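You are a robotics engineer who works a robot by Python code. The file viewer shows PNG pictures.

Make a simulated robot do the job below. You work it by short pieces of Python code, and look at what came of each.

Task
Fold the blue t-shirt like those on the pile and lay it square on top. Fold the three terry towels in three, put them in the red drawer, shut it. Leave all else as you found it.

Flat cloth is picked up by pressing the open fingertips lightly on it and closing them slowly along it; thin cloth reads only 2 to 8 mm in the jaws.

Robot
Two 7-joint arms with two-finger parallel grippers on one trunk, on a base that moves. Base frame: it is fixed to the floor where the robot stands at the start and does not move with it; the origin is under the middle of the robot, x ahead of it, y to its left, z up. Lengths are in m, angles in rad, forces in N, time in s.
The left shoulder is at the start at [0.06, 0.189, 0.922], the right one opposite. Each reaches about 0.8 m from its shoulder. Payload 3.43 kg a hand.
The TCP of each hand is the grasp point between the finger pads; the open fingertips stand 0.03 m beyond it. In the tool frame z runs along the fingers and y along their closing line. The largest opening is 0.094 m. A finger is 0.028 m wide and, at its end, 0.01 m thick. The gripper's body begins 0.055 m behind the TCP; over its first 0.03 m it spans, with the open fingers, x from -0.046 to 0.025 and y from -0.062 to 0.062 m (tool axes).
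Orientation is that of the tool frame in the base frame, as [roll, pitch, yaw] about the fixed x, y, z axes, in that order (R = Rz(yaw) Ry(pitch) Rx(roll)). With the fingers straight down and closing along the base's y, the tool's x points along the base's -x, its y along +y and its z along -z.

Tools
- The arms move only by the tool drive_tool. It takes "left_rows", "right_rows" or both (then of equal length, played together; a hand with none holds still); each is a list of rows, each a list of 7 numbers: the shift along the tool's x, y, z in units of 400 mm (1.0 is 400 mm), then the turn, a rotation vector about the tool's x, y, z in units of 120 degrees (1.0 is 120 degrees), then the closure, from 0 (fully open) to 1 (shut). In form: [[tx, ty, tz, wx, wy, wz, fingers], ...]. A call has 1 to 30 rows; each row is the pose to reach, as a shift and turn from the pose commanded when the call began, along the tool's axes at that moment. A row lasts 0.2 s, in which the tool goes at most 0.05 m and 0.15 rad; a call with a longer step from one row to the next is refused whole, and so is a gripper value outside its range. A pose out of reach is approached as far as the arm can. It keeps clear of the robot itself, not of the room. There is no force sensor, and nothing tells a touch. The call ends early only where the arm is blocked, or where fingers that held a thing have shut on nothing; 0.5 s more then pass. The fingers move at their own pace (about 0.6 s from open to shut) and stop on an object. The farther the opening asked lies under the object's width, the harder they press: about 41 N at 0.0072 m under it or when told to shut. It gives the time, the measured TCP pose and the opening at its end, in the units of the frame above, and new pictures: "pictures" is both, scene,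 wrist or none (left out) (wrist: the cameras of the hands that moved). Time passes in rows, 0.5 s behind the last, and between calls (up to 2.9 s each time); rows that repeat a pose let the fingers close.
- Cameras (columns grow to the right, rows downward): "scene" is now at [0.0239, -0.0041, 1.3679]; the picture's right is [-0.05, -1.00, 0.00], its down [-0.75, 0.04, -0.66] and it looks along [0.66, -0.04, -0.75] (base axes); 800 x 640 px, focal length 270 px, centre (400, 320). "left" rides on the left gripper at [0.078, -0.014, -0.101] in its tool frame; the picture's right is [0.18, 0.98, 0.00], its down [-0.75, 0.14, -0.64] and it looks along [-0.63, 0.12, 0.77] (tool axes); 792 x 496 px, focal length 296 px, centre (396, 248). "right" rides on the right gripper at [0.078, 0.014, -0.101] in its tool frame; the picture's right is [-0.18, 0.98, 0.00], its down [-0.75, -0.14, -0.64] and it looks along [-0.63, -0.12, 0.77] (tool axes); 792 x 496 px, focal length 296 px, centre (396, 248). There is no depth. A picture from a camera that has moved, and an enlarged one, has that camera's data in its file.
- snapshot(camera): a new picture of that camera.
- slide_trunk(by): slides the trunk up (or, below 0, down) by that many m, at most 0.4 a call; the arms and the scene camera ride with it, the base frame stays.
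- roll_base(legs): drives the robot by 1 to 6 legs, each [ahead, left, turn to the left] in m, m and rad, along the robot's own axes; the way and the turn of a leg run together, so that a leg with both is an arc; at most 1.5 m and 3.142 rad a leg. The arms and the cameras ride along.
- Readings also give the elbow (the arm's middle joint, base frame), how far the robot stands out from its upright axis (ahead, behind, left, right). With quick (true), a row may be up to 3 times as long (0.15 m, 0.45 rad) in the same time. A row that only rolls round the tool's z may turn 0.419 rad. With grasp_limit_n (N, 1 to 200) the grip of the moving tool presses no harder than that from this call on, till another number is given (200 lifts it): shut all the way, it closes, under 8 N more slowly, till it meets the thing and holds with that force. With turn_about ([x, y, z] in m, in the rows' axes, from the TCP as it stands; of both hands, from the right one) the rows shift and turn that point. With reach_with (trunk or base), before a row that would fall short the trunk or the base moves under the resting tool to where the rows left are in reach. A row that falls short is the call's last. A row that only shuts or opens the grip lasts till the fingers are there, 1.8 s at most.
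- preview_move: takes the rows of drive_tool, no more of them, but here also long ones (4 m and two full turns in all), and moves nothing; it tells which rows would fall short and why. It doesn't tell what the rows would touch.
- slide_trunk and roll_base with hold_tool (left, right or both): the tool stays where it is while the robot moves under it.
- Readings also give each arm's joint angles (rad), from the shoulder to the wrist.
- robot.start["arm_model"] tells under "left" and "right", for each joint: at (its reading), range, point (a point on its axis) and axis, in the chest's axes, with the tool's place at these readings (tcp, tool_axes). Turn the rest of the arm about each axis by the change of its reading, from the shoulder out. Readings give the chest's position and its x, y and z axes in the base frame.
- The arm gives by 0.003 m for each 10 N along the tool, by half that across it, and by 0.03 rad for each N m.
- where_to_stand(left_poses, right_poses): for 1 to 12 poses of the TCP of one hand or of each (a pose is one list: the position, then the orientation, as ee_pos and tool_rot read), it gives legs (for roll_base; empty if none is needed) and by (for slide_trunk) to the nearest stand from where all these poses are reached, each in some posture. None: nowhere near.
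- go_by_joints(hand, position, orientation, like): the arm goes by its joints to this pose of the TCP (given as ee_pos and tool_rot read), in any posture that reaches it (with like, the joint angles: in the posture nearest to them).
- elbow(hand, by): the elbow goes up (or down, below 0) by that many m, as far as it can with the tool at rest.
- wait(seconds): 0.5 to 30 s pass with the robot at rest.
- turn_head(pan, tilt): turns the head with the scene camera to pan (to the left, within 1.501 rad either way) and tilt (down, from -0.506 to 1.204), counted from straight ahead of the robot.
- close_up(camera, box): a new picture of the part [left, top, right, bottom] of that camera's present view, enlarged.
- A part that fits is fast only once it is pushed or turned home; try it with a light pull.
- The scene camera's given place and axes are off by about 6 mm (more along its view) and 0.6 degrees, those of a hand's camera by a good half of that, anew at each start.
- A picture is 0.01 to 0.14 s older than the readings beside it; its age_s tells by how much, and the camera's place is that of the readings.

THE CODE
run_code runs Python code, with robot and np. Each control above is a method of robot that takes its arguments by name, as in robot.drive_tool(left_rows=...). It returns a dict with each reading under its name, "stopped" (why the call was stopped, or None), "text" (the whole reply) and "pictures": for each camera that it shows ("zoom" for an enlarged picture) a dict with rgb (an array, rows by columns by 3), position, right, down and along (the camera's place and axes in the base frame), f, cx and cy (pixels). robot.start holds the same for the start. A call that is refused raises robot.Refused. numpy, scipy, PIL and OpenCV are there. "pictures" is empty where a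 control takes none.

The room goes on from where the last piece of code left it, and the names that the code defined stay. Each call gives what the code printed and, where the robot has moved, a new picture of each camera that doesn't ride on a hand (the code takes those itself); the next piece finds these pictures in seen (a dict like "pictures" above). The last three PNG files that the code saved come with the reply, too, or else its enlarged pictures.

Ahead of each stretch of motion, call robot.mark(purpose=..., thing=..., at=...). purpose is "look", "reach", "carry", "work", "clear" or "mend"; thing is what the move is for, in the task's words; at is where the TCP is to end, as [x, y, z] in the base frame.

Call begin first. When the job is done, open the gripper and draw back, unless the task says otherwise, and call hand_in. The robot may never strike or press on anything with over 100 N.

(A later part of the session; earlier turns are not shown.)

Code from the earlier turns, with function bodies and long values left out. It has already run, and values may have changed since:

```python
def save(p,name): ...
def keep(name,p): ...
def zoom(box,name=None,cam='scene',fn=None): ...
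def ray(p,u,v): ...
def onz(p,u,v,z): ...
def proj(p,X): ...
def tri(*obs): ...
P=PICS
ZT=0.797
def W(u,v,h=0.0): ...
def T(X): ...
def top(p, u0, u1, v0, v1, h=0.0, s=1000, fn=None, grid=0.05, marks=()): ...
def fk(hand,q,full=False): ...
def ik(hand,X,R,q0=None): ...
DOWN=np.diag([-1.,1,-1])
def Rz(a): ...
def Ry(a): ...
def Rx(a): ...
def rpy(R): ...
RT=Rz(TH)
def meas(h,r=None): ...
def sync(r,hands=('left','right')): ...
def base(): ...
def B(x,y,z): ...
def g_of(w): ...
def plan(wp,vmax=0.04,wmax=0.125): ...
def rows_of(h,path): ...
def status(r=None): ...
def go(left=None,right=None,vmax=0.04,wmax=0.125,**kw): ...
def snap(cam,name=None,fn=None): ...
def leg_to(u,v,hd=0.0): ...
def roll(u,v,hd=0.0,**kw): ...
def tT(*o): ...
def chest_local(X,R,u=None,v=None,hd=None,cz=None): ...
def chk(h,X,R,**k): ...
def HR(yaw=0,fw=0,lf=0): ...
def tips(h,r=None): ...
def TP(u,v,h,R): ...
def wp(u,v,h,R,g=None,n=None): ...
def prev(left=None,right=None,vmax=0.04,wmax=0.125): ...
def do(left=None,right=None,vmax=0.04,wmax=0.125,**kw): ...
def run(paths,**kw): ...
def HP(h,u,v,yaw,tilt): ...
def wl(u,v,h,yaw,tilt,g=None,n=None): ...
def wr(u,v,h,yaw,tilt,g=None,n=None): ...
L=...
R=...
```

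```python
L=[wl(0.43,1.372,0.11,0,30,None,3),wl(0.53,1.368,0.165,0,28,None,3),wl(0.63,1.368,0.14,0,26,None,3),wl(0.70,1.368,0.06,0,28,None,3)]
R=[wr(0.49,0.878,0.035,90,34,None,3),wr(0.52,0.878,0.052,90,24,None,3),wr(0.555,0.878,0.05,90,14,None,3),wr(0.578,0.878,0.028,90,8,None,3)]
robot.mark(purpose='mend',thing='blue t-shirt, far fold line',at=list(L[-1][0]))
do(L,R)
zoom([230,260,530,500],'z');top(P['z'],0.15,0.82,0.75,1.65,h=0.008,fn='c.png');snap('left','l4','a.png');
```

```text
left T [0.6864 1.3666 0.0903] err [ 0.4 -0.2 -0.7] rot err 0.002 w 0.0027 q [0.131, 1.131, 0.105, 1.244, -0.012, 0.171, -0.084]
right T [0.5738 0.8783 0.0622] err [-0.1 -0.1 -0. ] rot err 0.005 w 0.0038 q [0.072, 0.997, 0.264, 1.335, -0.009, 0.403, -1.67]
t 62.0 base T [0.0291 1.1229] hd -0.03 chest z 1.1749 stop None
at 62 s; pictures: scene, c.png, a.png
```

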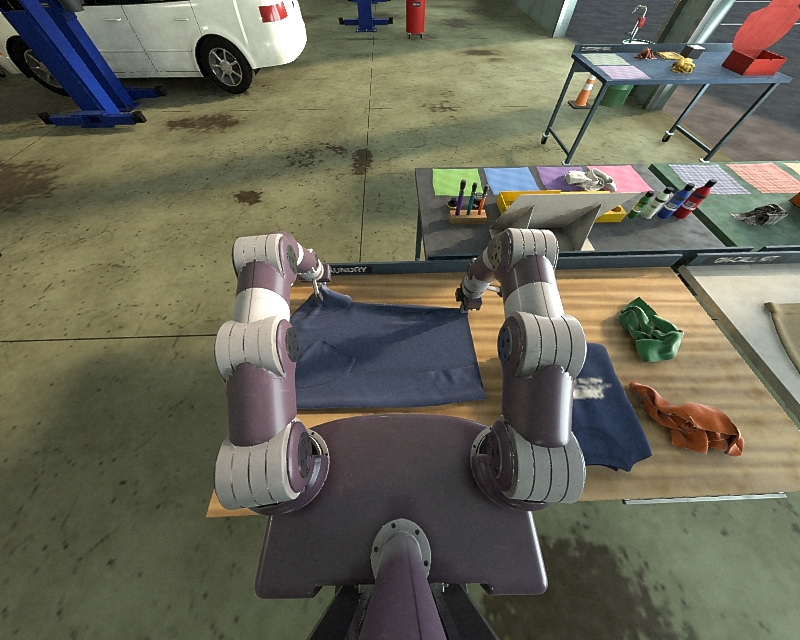

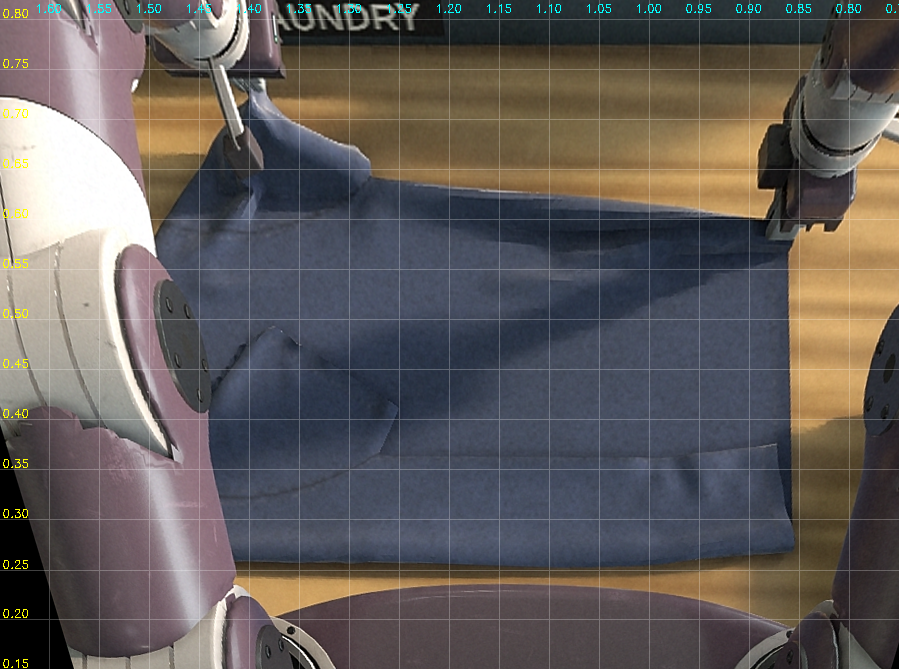

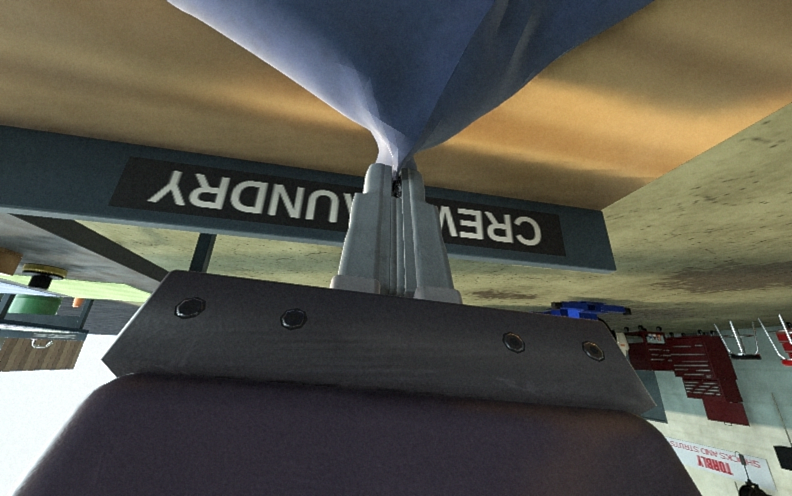

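```python
L=[wl(0.63,1.37,0.115,0,25,None,3),wl(0.535,1.372,0.145,0,27,None,3),wl(0.45,1.373,0.095,0,30,None,3),wl(0.405,1.373,0.03,0,32,None,3)]
R=[wr(0.56,0.878,0.042,90,14,None,3),wr(0.53,0.878,0.05,90,24,None,3),wr(0.50,0.878,0.038,90,34,None,3),wr(0.485,0.878,0.018,90,40,None,3)]
robot.mark(purpose='work',thing='blue t-shirt, fold far side in',at=list(L[-1][0]))
do(L,R)
zoom([230,260,530,500],'z');top(P['z'],0.15,0.82,0.75,1.65,h=0.008,fn='c.png');snap('left','l4','a.png');snap('right','r4','b.png');
```

```text
left T [0.3897 1.3696 0.0596] err [ 0.2 -0.3 -0.3] rot err 0.004 w 0.0027 q [0.241, 0.682, 0.668, 2.173, -0.003, -0.937, -0.206]
right T [0.4653 0.8809 0.0454] err [-0.5  0.4 -0.1] rot err 0.004 w 0.0038 q [0.091, 0.681, 0.808, 1.799, 0.009, -0.845, -1.7]
t 65.1 base T [0.0291 1.1229] hd -0.03 chest z 1.1712 stop None
at 65 s; pictures: scene, c.png, a.png, b.png
```

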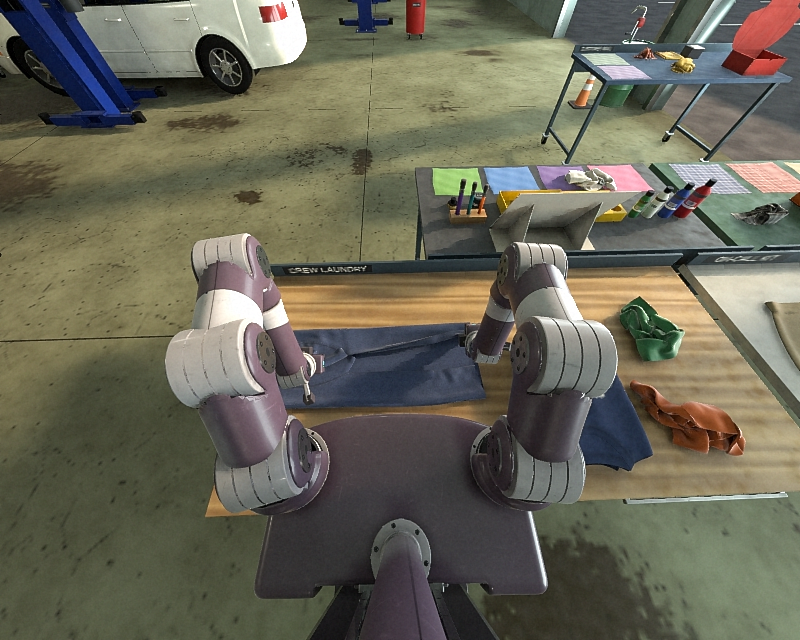

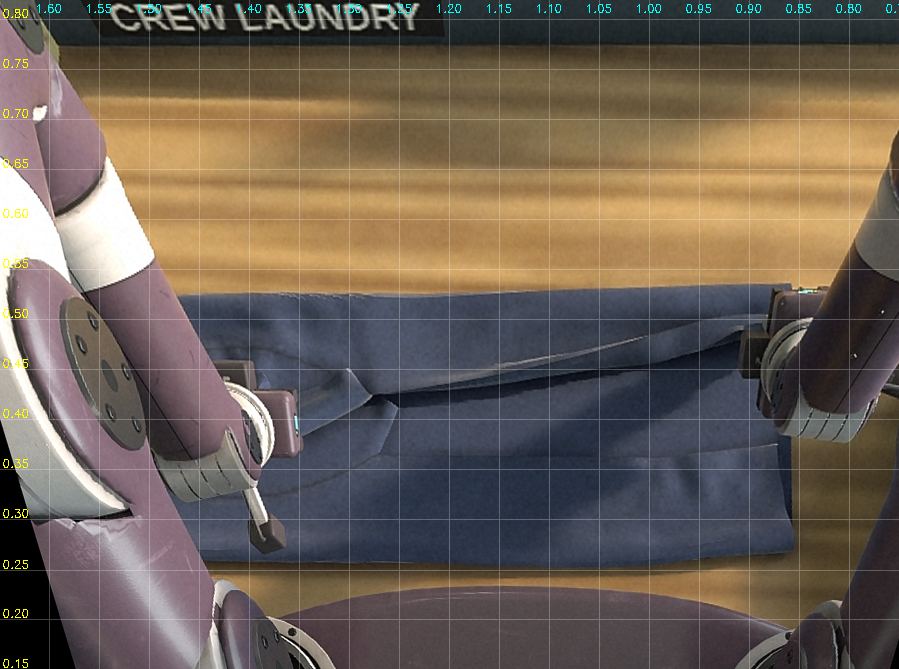

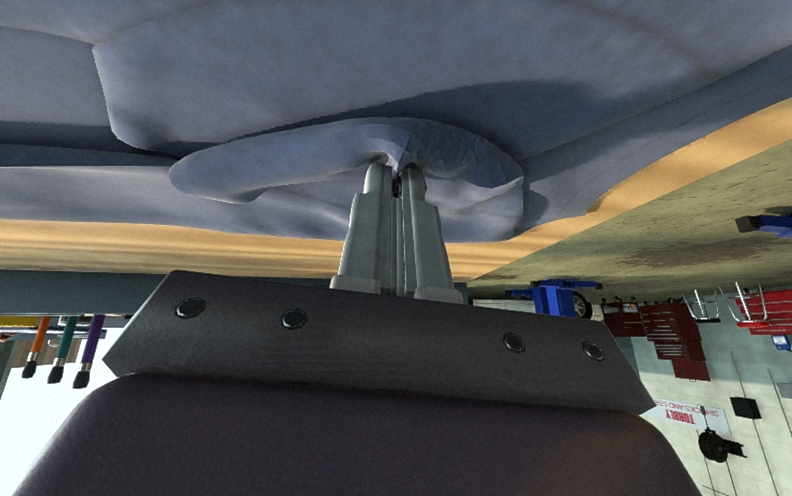

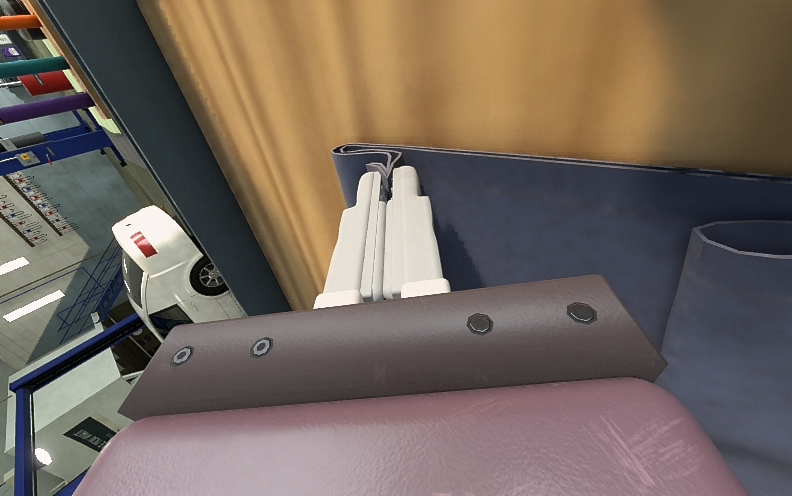

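```python
g=g_of(0.02)
L=[wl(0.403,1.373,0.028,0,30,g_of(0.03),2),wl(0.405,1.373,0.045,0,22,None,2),wl(0.43,1.375,0.065,0,10,None,3),wl(0.46,1.375,0.07,0,0,None,2)]
R=[wr(0.482,0.878,0.018,90,32,g,2),wr(0.462,0.878,0.013,90,18,g,2),wr(0.415,0.878,0.011,90,0,g,3),wr(0.40,0.878,0.05,90,0,g,2)]
robot.mark(purpose='clear',thing='blue t-shirt, far side',at=list(L[-1][0]))
do(L,R)
zoom([230,260,530,500],'z');top(P['z'],0.15,0.65,0.75,1.65,h=0.008,fn='c.png');snap('left','l4','a.png');snap('right','r4','b.png');
```

```text
left T [0.4597 1.375  0.1044] err [-0.3  0.1 -0.1] rot err 0.003 w 0.0296 q [0.213, 0.724, 0.227, 1.876, -0.002, 0.307, -0.178]
right T [0.3997 0.8779 0.0846] err [-0.3 -0.   0.1] rot err 0.002 w 0.0198 q [0.131, 0.56, 0.532, 1.876, 0.009, 0.169, -1.742]
t 68.1 base T [0.0291 1.1229] hd -0.03 chest z 1.1712 stop None
at 68 s; pictures: scene, c.png, a.png, b.png
```

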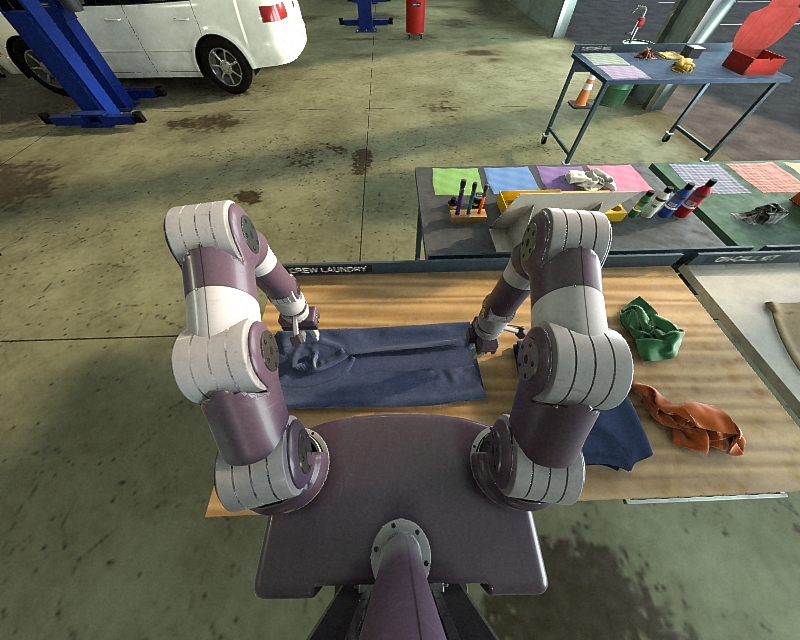

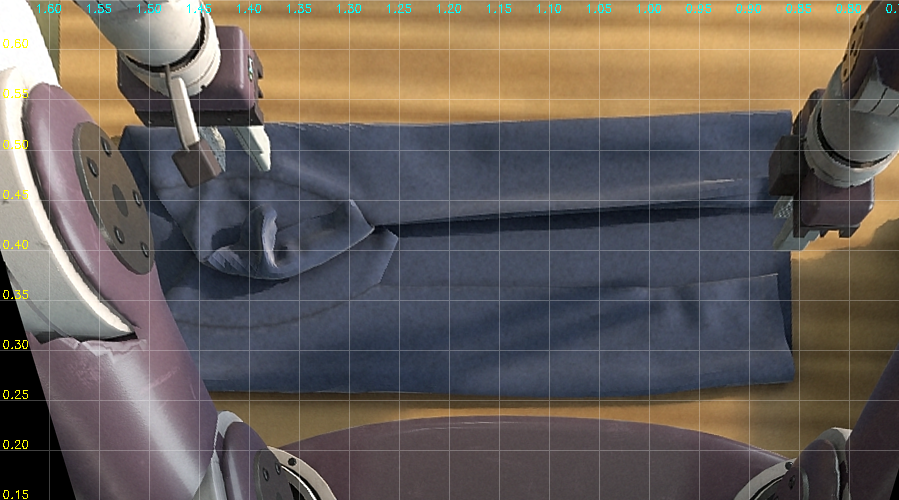

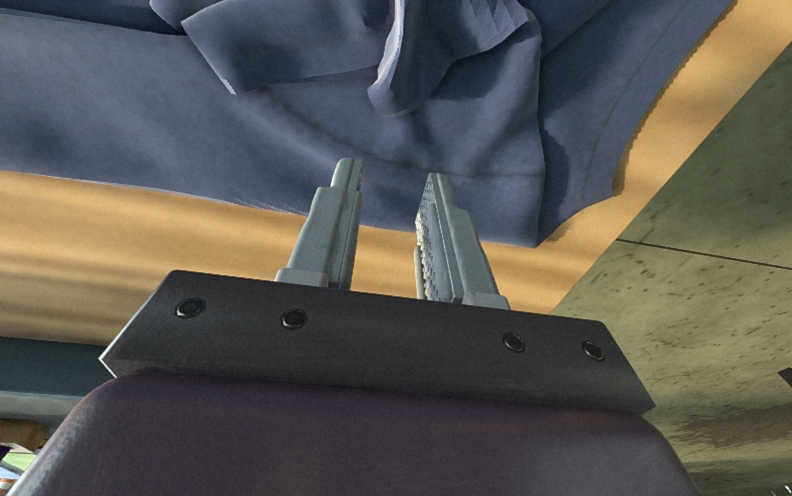

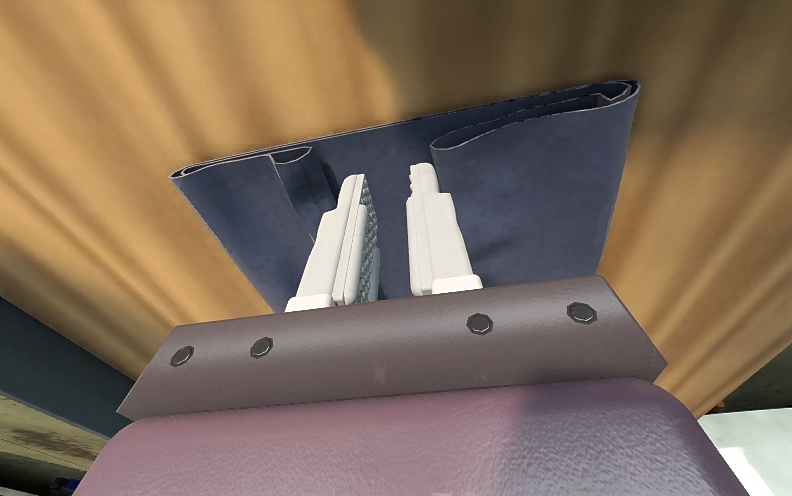

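```python
g=g_of(0.006)
L=[wl(0.47,1.378,0.04,0,0,g,2),wl(0.468,1.378,0.014,0,0,g,2),wl(0.40,1.378,0.014,0,0,g,4),wl(0.305,1.378,0.015,0,0,g,5),wl(0.29,1.40,0.07,0,0,g,2)]
R=[wr(0.475,0.878,0.04,90,0,g,2),wr(0.492,0.878,0.007,90,0,g,2),wr(0.46,0.878,0.005,90,0,g,4),wr(0.42,0.878,0.005,90,0,g,5),wr(0.41,0.878,0.06,90,0,g,2)]
robot.mark(purpose='mend',thing='blue t-shirt, curled far sleeve tip and hem corner',at=list(L[-1][0]))
do(L,R)
zoom([230,260,530,500],'z');top(P['z'],0.15,0.65,0.75,1.65,h=0.008,fn='c.png');snap('left','l4','a.png');snap('right','r4','b.png');
```

```text
left T [0.2902 1.4003 0.1041] err [ 0.2  0.2 -0.4] rot err 0.003 w 0.0049 q [0.473, 0.459, 0.478, 2.342, -0.009, -0.141, -0.429]
right T [0.4103 0.8783 0.0937] err [ 0.4  0.2 -0.8] rot err 0.002 w 0.0057 q [0.126, 0.548, 0.52, 1.85, 0.005, 0.222, -1.733]
t 71.7 base T [0.0291 1.1229] hd -0.03 chest z 1.171 stop None
at 72 s; pictures: scene, c.png, a.png, b.png
```

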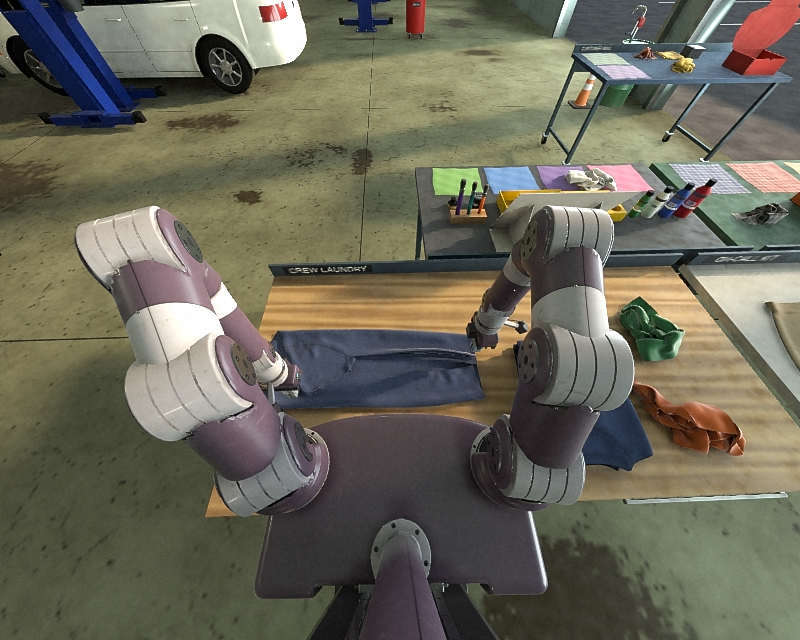

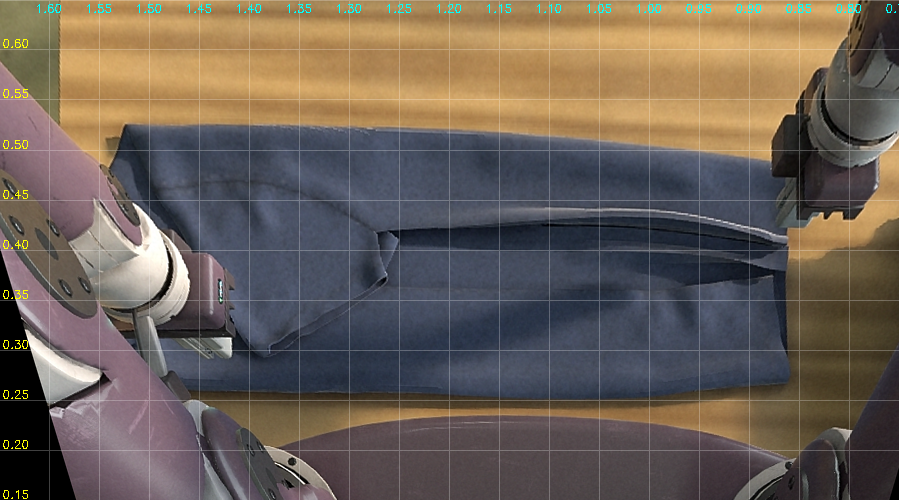

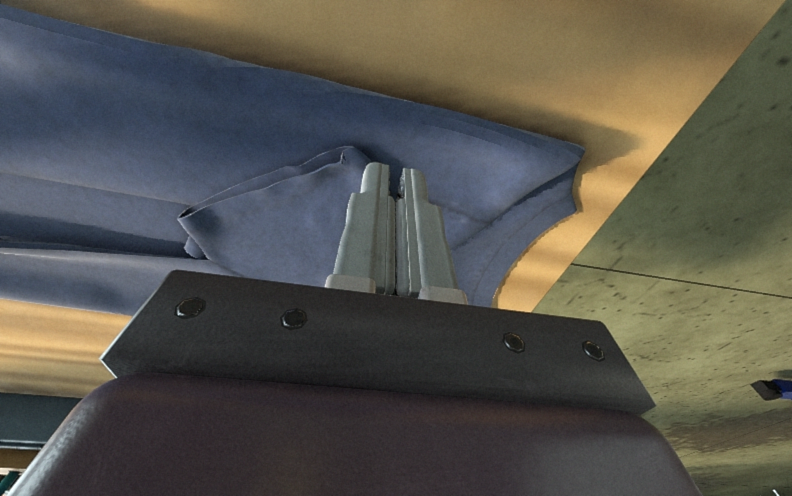

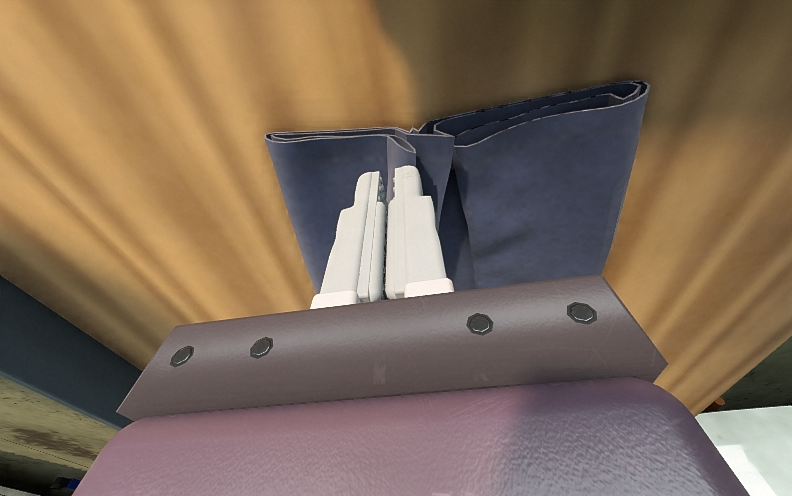

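```python
print('leg foot',T(onz(P['s3a'],245,347,0.0)), 'plate',T(onz(P['s3a'],243,332,0.085)))
print('right legs',T(onz(P['s1'],437,434,0.0)),T(onz(P['s1'],463,438,0.0)))
def wq(u,v,h,yaw=0,fw=0,lf=0,g=None,n=None): return wp(u,v,h,HR(yaw,fw,lf),g,n)
g=g_of(0.04)
L=[wq(0.305,1.15,0.09,0,0,0,g),wq(0.305,0.92,0.06,0,0,0,g),wq(0.305,0.90,0.0,0,0,0,g)]
R=[wq(0.46,0.89,0.08,45,0,0,g),wq(0.452,0.90,0.06,0,0,0,g),wq(0.452,0.90,0.0,0,0,0,g)]
print('start',prev(L,R))
for fwR,fwL,lf in [(25,0,0),(20,0,-15),(25,10,-20)]:
    L2=L+[wq(0.305,1.0,0.17),wq(0.305,1.12,0.24),wq(0.305,1.28,0.14,0,fwL,lf/2),wq(0.305,1.36,0.03,0,fwL,lf)]
    R2=R+[wq(0.495,1.0,0.17),wq(0.495,1.12,0.24,0,10),wq(0.495,1.28,0.14,0,fwR,lf/2),wq(0.495,1.36,0.03,0,fwR,lf)]
    print(fwR,fwL,lf,prev(L2,R2))
```

```text
leg foot [ 0.0575  1.5408 -0.797 ] plate [ 0.0572  1.5441 -0.712 ]
right legs [ 0.0402  0.0314 -0.797 ] [ 0.0448 -0.1182 -0.797 ]
16 rows; left hand would fall short: row 2, 3, 4, 5, 6, 7, 8, 9, 10, 11, 12, 13, 14, 15, 16 (row 2: the arm would meet the robot's body; short by 0.028 m and 0.0 rad; another posture of the arm reaches the last pose; with reach_with the robot looks for a place from which the rows are in reach)
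start False
35 rows; left hand would fall short: row 2, 3, 4, 5, 6, 7, 8, 9, 10, 11, 12, 13, 14, 15, 16, 17, 18, 19, 20, 21, 22, 23, 24, 25, 26, 27, 28 (row 2: the arm would meet the robot's body; short by 0.028 m and 0.0 rad; another posture of the arm reaches the last pose; with reach_with the robot looks for a place from which the rows are in reach)
25 0 0 False
35 rows; left hand would fall short: row 2, 3, 4, 5, 6, 7, 8, 9, 10, 11, 12, 13, 14, 15, 16, 17, 18, 19, 20, 21, 22, 23, 24, 25, 26, 27 (row 2: the arm would meet the robot's body; short by 0.028 m and 0.0 rad; another posture of the arm reaches the last pose; with reach_with the robot looks for a place from which the rows are in reach)
right hand would fall short: row 29, 30 (row 29: joint 6 at its end (1 is at the shoulder); short by 0.031 m and 0.035 rad; the last pose is in reach with the trunk moved by -0.15 m; with reach_with the robot looks for a place from which the rows are in reach)
20 0 -15 False
35 rows; left hand would fall short: row 2, 3, 4, 5, 6, 7, 8, 9, 10, 11, 12, 13, 14, 15, 16, 17, 18, 19, 20, 21, 22, 23, 24, 25, 26, 27, 28, 29 (row 2: the arm would meet the robot's body; short by 0.028 m and 0.0 rad; another posture of the arm reaches the last pose; with reach_with the robot looks for a place from which the rows are in reach)
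right hand would fall short: row 28, 29, 30 (row 28: the arm would meet the other arm; short by 0.013 m and 0.017 rad; no clear posture reaches the last pose from here; it does with the base 0.0 m ahead and 0.1 to the left; it does with the tool turned by [0.454, -0.105, 0.227] rad about the base axes; with reach_with the robot looks for a place from which the rows are in reach)
25 10 -20 False
at 72 s; pictures: scene
```

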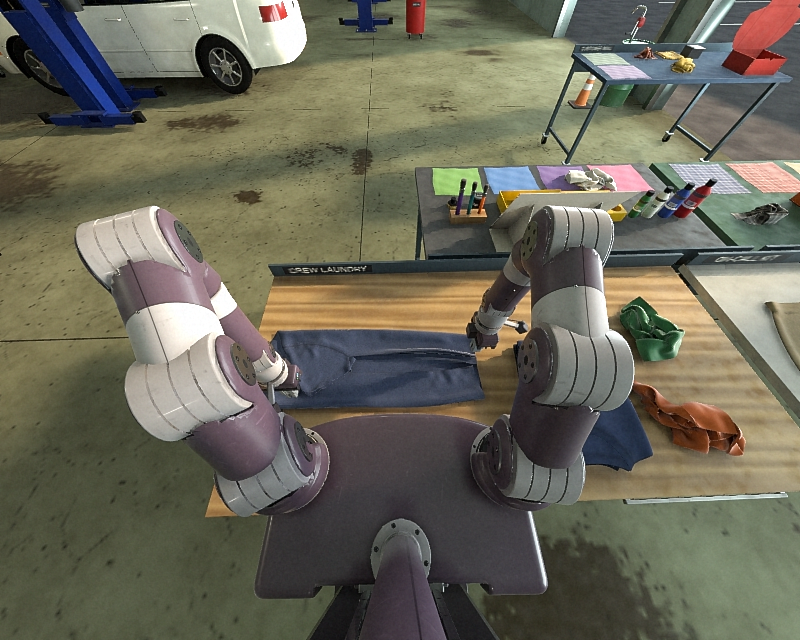

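```python
for pt,z in [((203,52),0.10),((352,78),0.10),((350,85),0.05),((260,58),0.2),((352,140),0.22),((176,85),0.22)]: print('l',pt,onz(P['l1'],*pt,z))
for pt,z in [((583,53),0.10),((433,84),0.10),((433,100),0.05),((520,66),0.2),((436,130),0.22),((609,85),0.22)]: print('r',pt,onz(P['r1'],*pt,z))
for nm,h,X,R,bv in [('L start','left',(0.455,0.90,0),HR(-175),0.97),('R start','right',(0.303,0.90,0),HR(0),0.97),
   ('L up','left',(0.495,1.07,0.2),HR(-170),0.97),('R up','right',(0.30,1.07,0.2),HR(0),0.97),
   ('L end','left',(0.49,1.477,0.03),HR(-160),1.21),('R end','right',(0.295,1.477,0.03),HR(0),1.21),
   ('L end t','left',(0.49,1.477,0.03),HR(-160,10,-20),1.21),('R end t','right',(0.295,1.477,0.03),HR(0,15,-10),1.21),('R stroke','right',(0.295,1.55,0.02),HR(0,10,15),1.21)]:
    q0=[0,0.8,0.3,1.6,0,0.4,-2.6 if h=='left' else 0.3]
    x,r=chest_local(TP(*X,R),R,u=-0.04,v=bv); q,e1,e2=ik(h,x,r,q0); print(nm,q.round(2),round(e1*1000,1),round(e2,3))
```

```text
l (203, 52) [-0.218   0.1987  0.1   ]
l (352, 78) [0.194  0.2091 0.1   ]
l (350, 85) [0.1849 0.1788 0.05  ]
l (260, 58) [-0.0285  0.232   0.2   ]
l (352, 140) [0.2188 0.0742 0.22  ]
l (176, 85) [-0.2417  0.1355  0.22  ]
r (583, 53) [-0.1973 -0.2048  0.1   ]
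r (433, 84) [ 0.219  -0.2066  0.1   ]
r (433, 100) [ 0.2208 -0.1507  0.05  ]
r (520, 66) [ 0.0031 -0.2266  0.2   ]
r (436, 130) [ 0.2313 -0.1142  0.22  ]
r (609, 85) [-0.2185 -0.1441  0.22  ]
L start [-0.54  1.22  0.13  1.12  0.    0.67 -2.52] 0.0 0.0
R start [-0.4   0.74  0.51  1.87  0.02  0.02  0.38] 0.0 0.0
L up [-0.18  0.74  0.09  1.39  0.    0.93 -2.78] 0.0 0.0
R up [-0.8   0.46  0.22  1.73  0.    0.73  0.8 ] 0.0 0.0
L end [ 0.16  1.05  0.18  1.33  0.    0.59 -2.96] 0.0 0.0
R end [-1.03  1.25  0.06  1.02  0.    0.81  1.03] 0.0 0.0
L end t [ 0.23  0.67  1.44  0.04  0.21  0.92 -2.99] 15.9 0.274
R end t [-1.16  1.32  0.06  0.92 -0.38  0.94  1.42] 0.0 0.0
R stroke [-1.1   1.26  0.11  1.01 -0.07  0.45  1.14] 0.0 0.0
at 72 s; pictures: none, as the robot has not moved
```

```python
robot.mark(purpose='reach',thing='blue t-shirt, hem corners',at=list(TP(0.455,0.90,0.03,HR(-175))))
r=roll(-0.04,0.97,hold_tool='right')
g=g_of(0.04)
L=[wq(0.38,1.15,0.09,-65,0,0,g),wq(0.45,1.02,0.08,-130,0,0,g),wq(0.457,0.902,0.035,-176,0,0,g)]
R=[wq(0.34,0.885,0.07,35,0,0,g),wq(0.305,0.895,0.06,0,0,0,g),wq(0.303,0.90,0.035,0,0,0,g)]
do(L,R,wmax=0.145)
zoom([230,260,530,500],'z',fn='c.png');snap('left','l4','a.png');snap('right','r4','b.png');
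```

```text
left T [0.2119 1.2552 0.1043] err [0. 0. 0.] rot err 0.000 w 0.0049 q [0.473, 0.459, 0.48, 2.342, -0.007, -0.143, -0.433]
right T [0.4088 0.8772 0.0947] err [0. 0. 0.] rot err 0.000 w 0.0057 q [-0.246, 0.712, 0.41, 1.593, 0.005, 0.428, -1.333]
t 75.8 base T [-0.0483  0.9704] hd -0.006 chest z 1.171 stop None
left T [0.4565 0.9008 0.0687] err [-0.7 -1.1 -0.8] rot err 0.006 w 0.0403 q [-0.522, 1.159, 0.061, 1.225, 0.002, 0.693, -2.548]
right T [0.303  0.8991 0.0697] err [-0.2 -0.9  0.2] rot err 0.004 w 0.0395 q [-0.405, 0.557, 0.607, 1.857, -0.038, 0.117, 0.435]
t 80.9 base T [-0.0483  0.9705] hd -0.006 chest z 1.1711 stop None
at 81 s; pictures: scene, c.png, a.png, b.png
```

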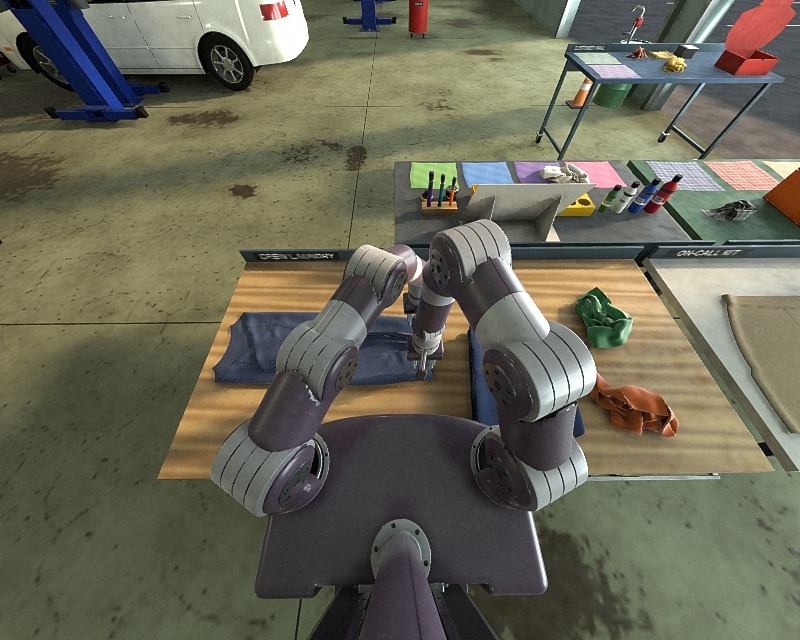

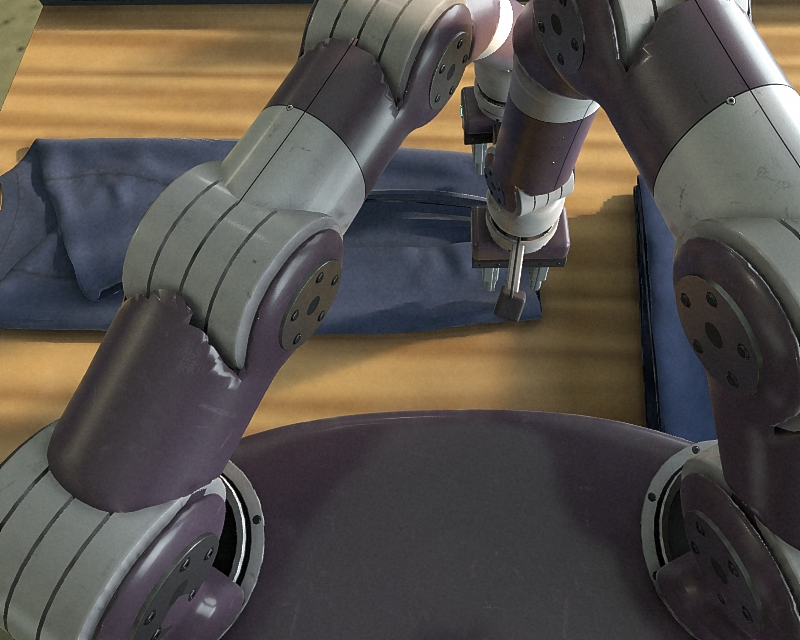

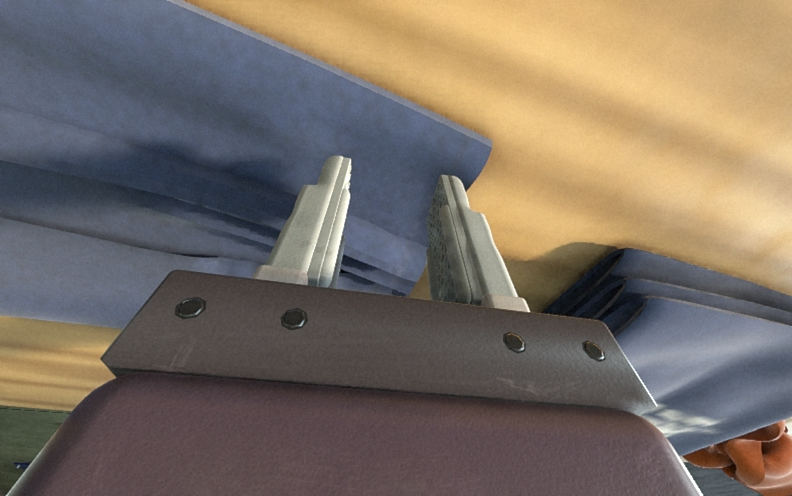

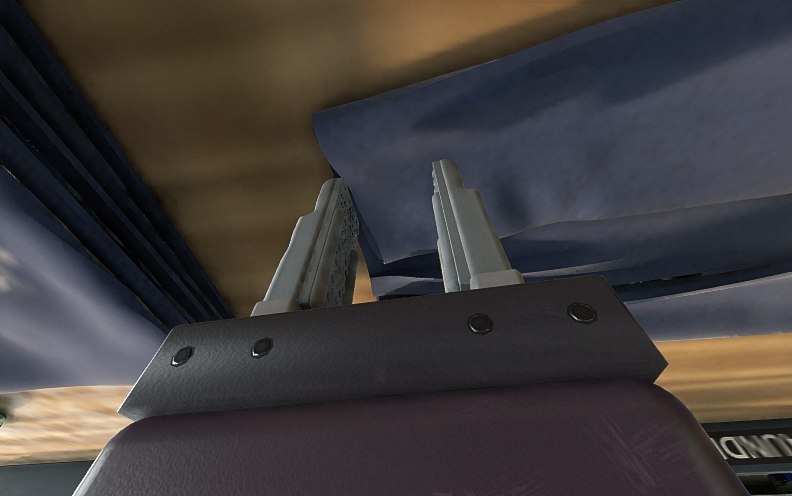

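```python
for pt,h in [((491,146),0.008),((468,192),0.008),((428,250),0.008),((300,62),0.008)]: print('L',pt,T(onz(P['l4'],*pt,ZT+h)))
for pt,h in [((313,114),0.012),((340,178),0.016),((383,262),0.018),((500,60),0.012)]: print('R',pt,T(onz(P['r4'],*pt,ZT+h)))
zoom([195,280,335,400],'z2');top(P['z2'],0.2,0.6,1.2,1.65,h=0.012,s=1600,fn='a.png');
```

```text
L (491, 146) [0.4857 0.8539 0.008 ]
L (468, 192) [0.4559 0.8549 0.008 ]
L (428, 250) [0.4054 0.8641 0.008 ]
L (300, 62) [0.5004 0.9581 0.008 ]
R (313, 114) [0.2616 0.863  0.012 ]
R (340, 178) [0.2962 0.8669 0.016 ]
R (383, 262) [0.3624 0.8775 0.018 ]
R (500, 60) [0.2552 0.955  0.012 ]
at 81 s; pictures: a.png
```

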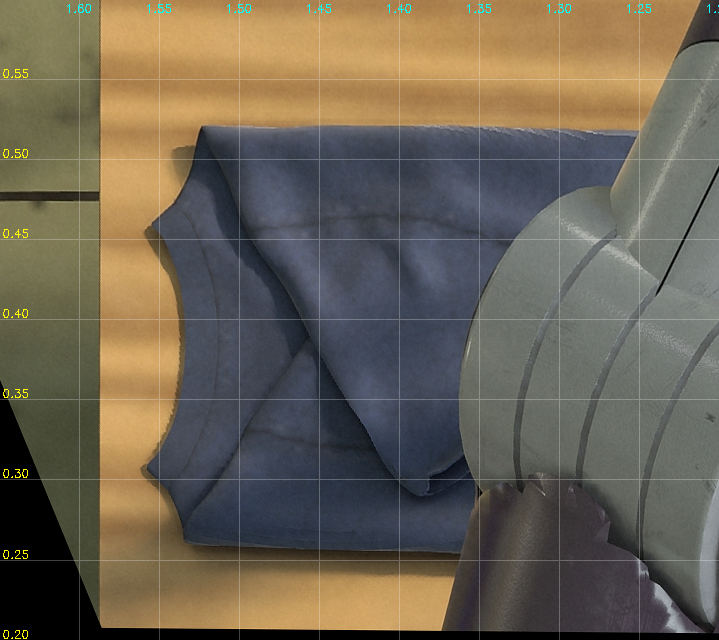

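```python
robot.mark(purpose='work',thing='blue t-shirt, pinch hem corners',at=list(TP(0.457,0.91,0.0,HR(-176))))
L=[wq(0.457,0.892,0.015,-176,0,0,None,2),wq(0.457,0.892,-0.001,-176,0,0,None,2),wq(0.457,0.892,-0.001,-176,0,0,None,1),wq(0.457,0.909,-0.001,-176,0,0,1.0,7),(None,None,1.0,1)]
R=[wq(0.30,0.899,0.015,0,0,0,None,2),wq(0.30,0.899,-0.001,0,0,0,None,2),wq(0.30,0.899,-0.001,0,0,0,None,1),wq(0.30,0.916,-0.001,0,0,0,1.0,7),(None,None,1.0,1)]
do(L,R)
snap('left','l4','a.png');snap('right','r4','b.png');
```

```text
left T [0.4571 0.9062 0.0359] err [-0.6 -2.8  2.4] rot err 0.006 w 0.0042 q [-0.511, 1.134, 0.309, 1.007, 0.0, 0.689, -2.559]
right T [0.2998 0.9138 0.0365] err [-0.7 -2.1  3. ] rot err 0.003 w 0.0023 q [-0.447, 0.668, 0.625, 1.777, 0.009, 0.072, 0.433]
t 85.0 base T [-0.0483  0.9705] hd -0.006 chest z 1.171 stop None
at 85 s; pictures: scene, a.png, b.png
```

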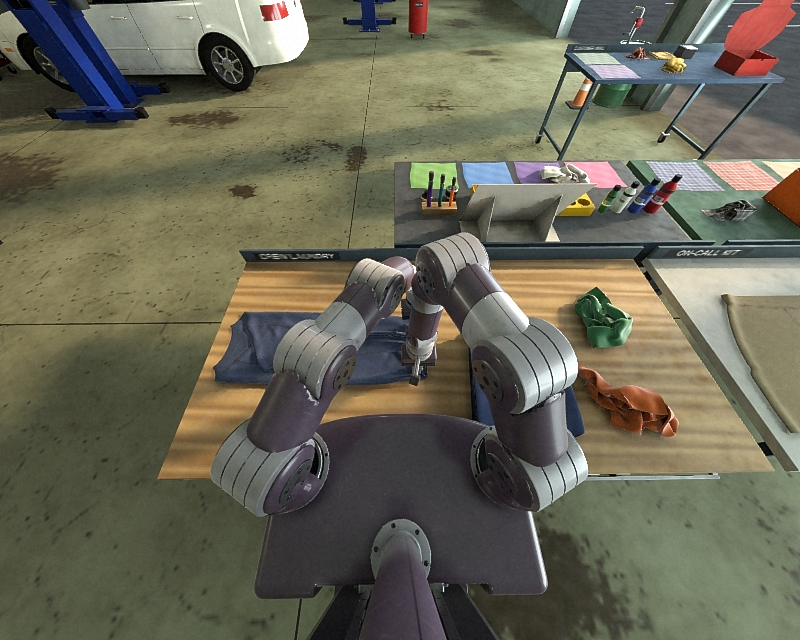

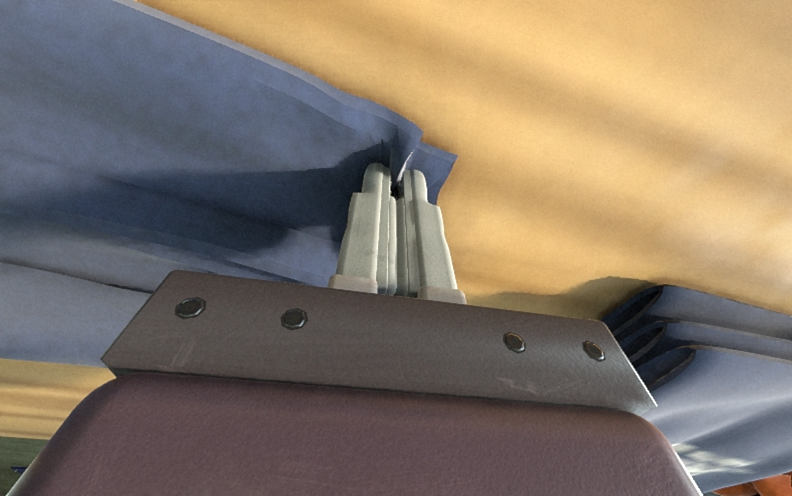

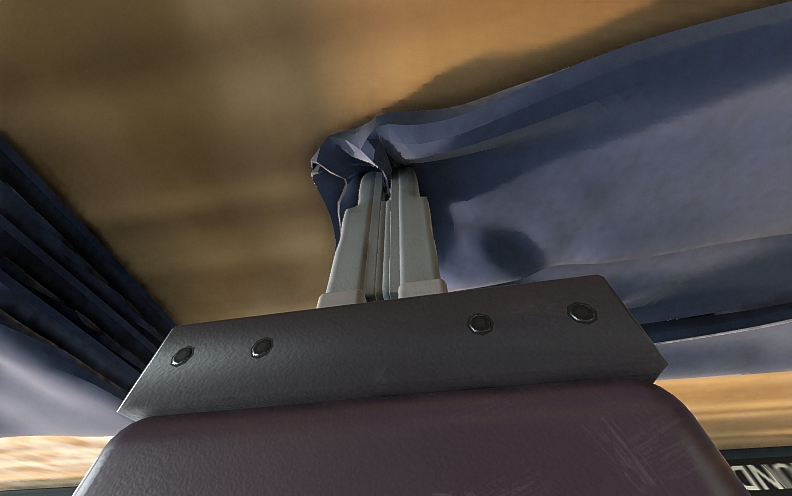

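```python
zoom([290,90,470,260],'z3',cam='right',fn='a.png');zoom([330,90,510,260],'z4',cam='left',fn='b.png')
for pt,h in [((311,165),0.006),((335,240),0.006),((378,117),0.02)]: print('R',pt,T(onz(P['r4'],*pt,ZT+h)))
print(T(onz(P['l4'],458,156,ZT+0.008)))
```

```text
R (311, 165) [0.2733 0.8773 0.006 ]
R (335, 240) [0.3182 0.8741 0.006 ]
R (378, 117) [0.2546 0.9144 0.02  ]
[0.4882 0.8853 0.008 ]
at 85 s; pictures: a.png, b.png
```

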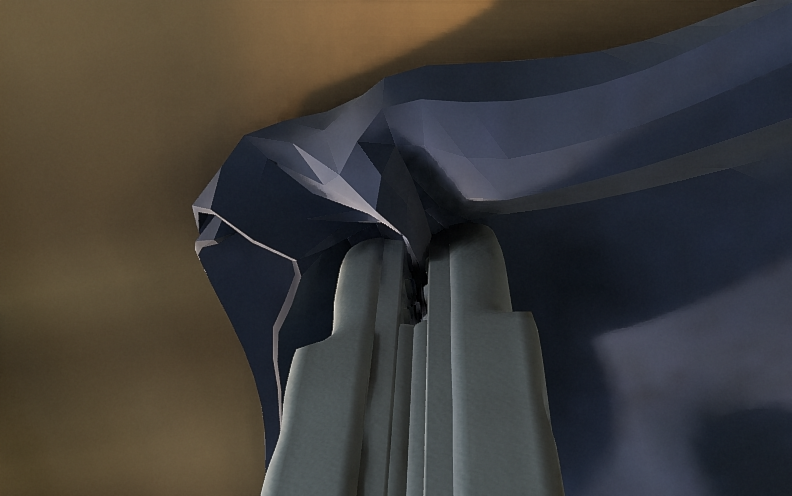

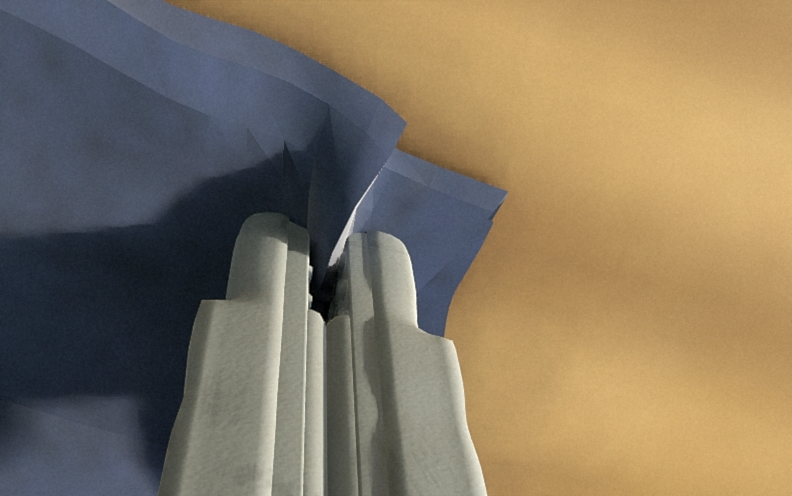

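```python
robot.mark(purpose='work',thing='blue t-shirt, fold hem up to collar',at=list(TP(0.485,0.93,0.045,HR(-175))))
do([wq(0.485,0.925,0.045,-175,0,0,None,4)],[wq(0.298,0.93,0.045,0,0,0,None,4)])
snap('left','l4','a.png');snap('right','r4','b.png');zoom([340,290,480,402],'z',fn='c.png');
```

```text
left T [0.4848 0.9237 0.079 ] err [-0.5 -1.2 -0.5] rot err 0.004 w 0.0042 q [-0.456, 1.049, 0.36, 0.915, 0.003, 0.82, -2.592]
right T [0.2986 0.9287 0.0794] err [ 0.3 -1.4 -0.1] rot err 0.005 w 0.0023 q [-0.492, 0.557, 0.56, 1.866, 0.012, 0.157, 0.475]
t 86.6 base T [-0.0483  0.9705] hd -0.006 chest z 1.1706 stop None
at 87 s; pictures: scene, a.png, b.png, c.png
```

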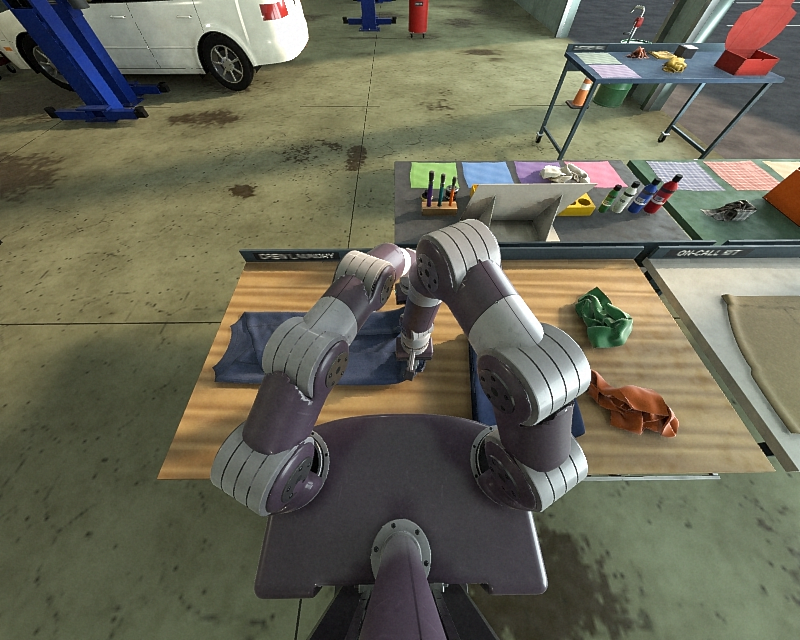

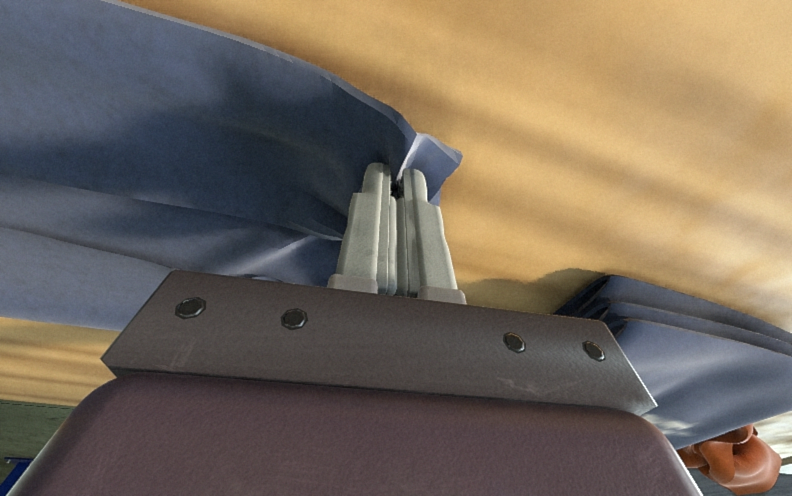

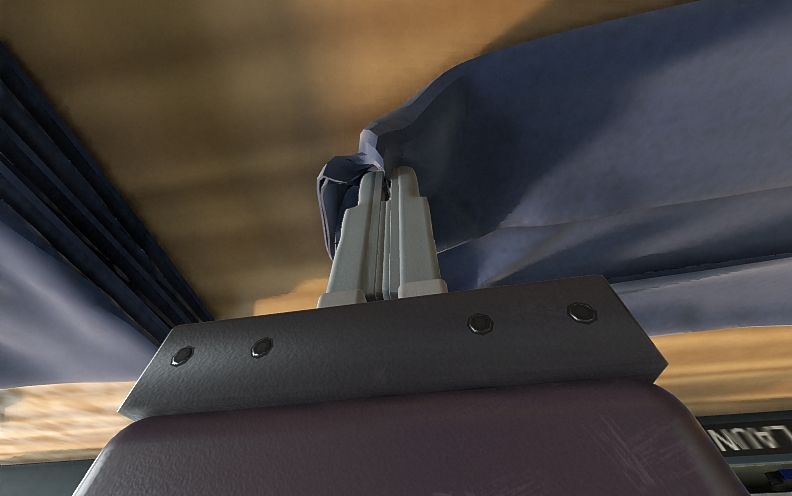

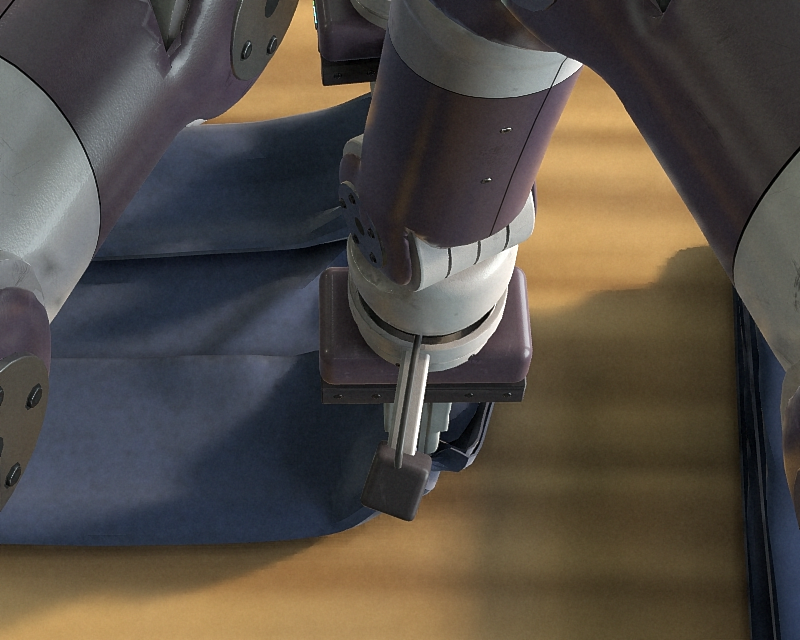

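```python
robot.mark(purpose='work',thing='blue t-shirt, fold hem up to collar',at=list(TP(0.492,1.08,0.21,HR(-168))))
do([wq(0.492,0.98,0.125,-172,0,0),wq(0.492,1.08,0.21,-166,0,0)],[wq(0.298,0.985,0.125,0,0,0),wq(0.298,1.085,0.21,0,0,0)],vmax=0.03)
snap('left','l4','a.png');snap('right','r4','b.png');zoom([260,250,480,426],'z',fn='c.png');
```

```text
left T [0.492  1.079  0.2437] err [-0.2 -1.  -0.8] rot err 0.003 w 0.0042 q [-0.157, 0.618, 0.283, 1.279, 0.002, 0.962, -2.733]
right T [0.2983 1.085  0.2445] err [ 0.3 -0.   0. ] rot err 0.005 w 0.0023 q [-0.831, 0.417, 0.325, 1.604, 0.003, 0.794, 0.822]
t 89.6 base T [-0.0483  0.9705] hd -0.006 chest z 1.1727 stop None
at 90 s; pictures: scene, a.png, b.png, c.png
```

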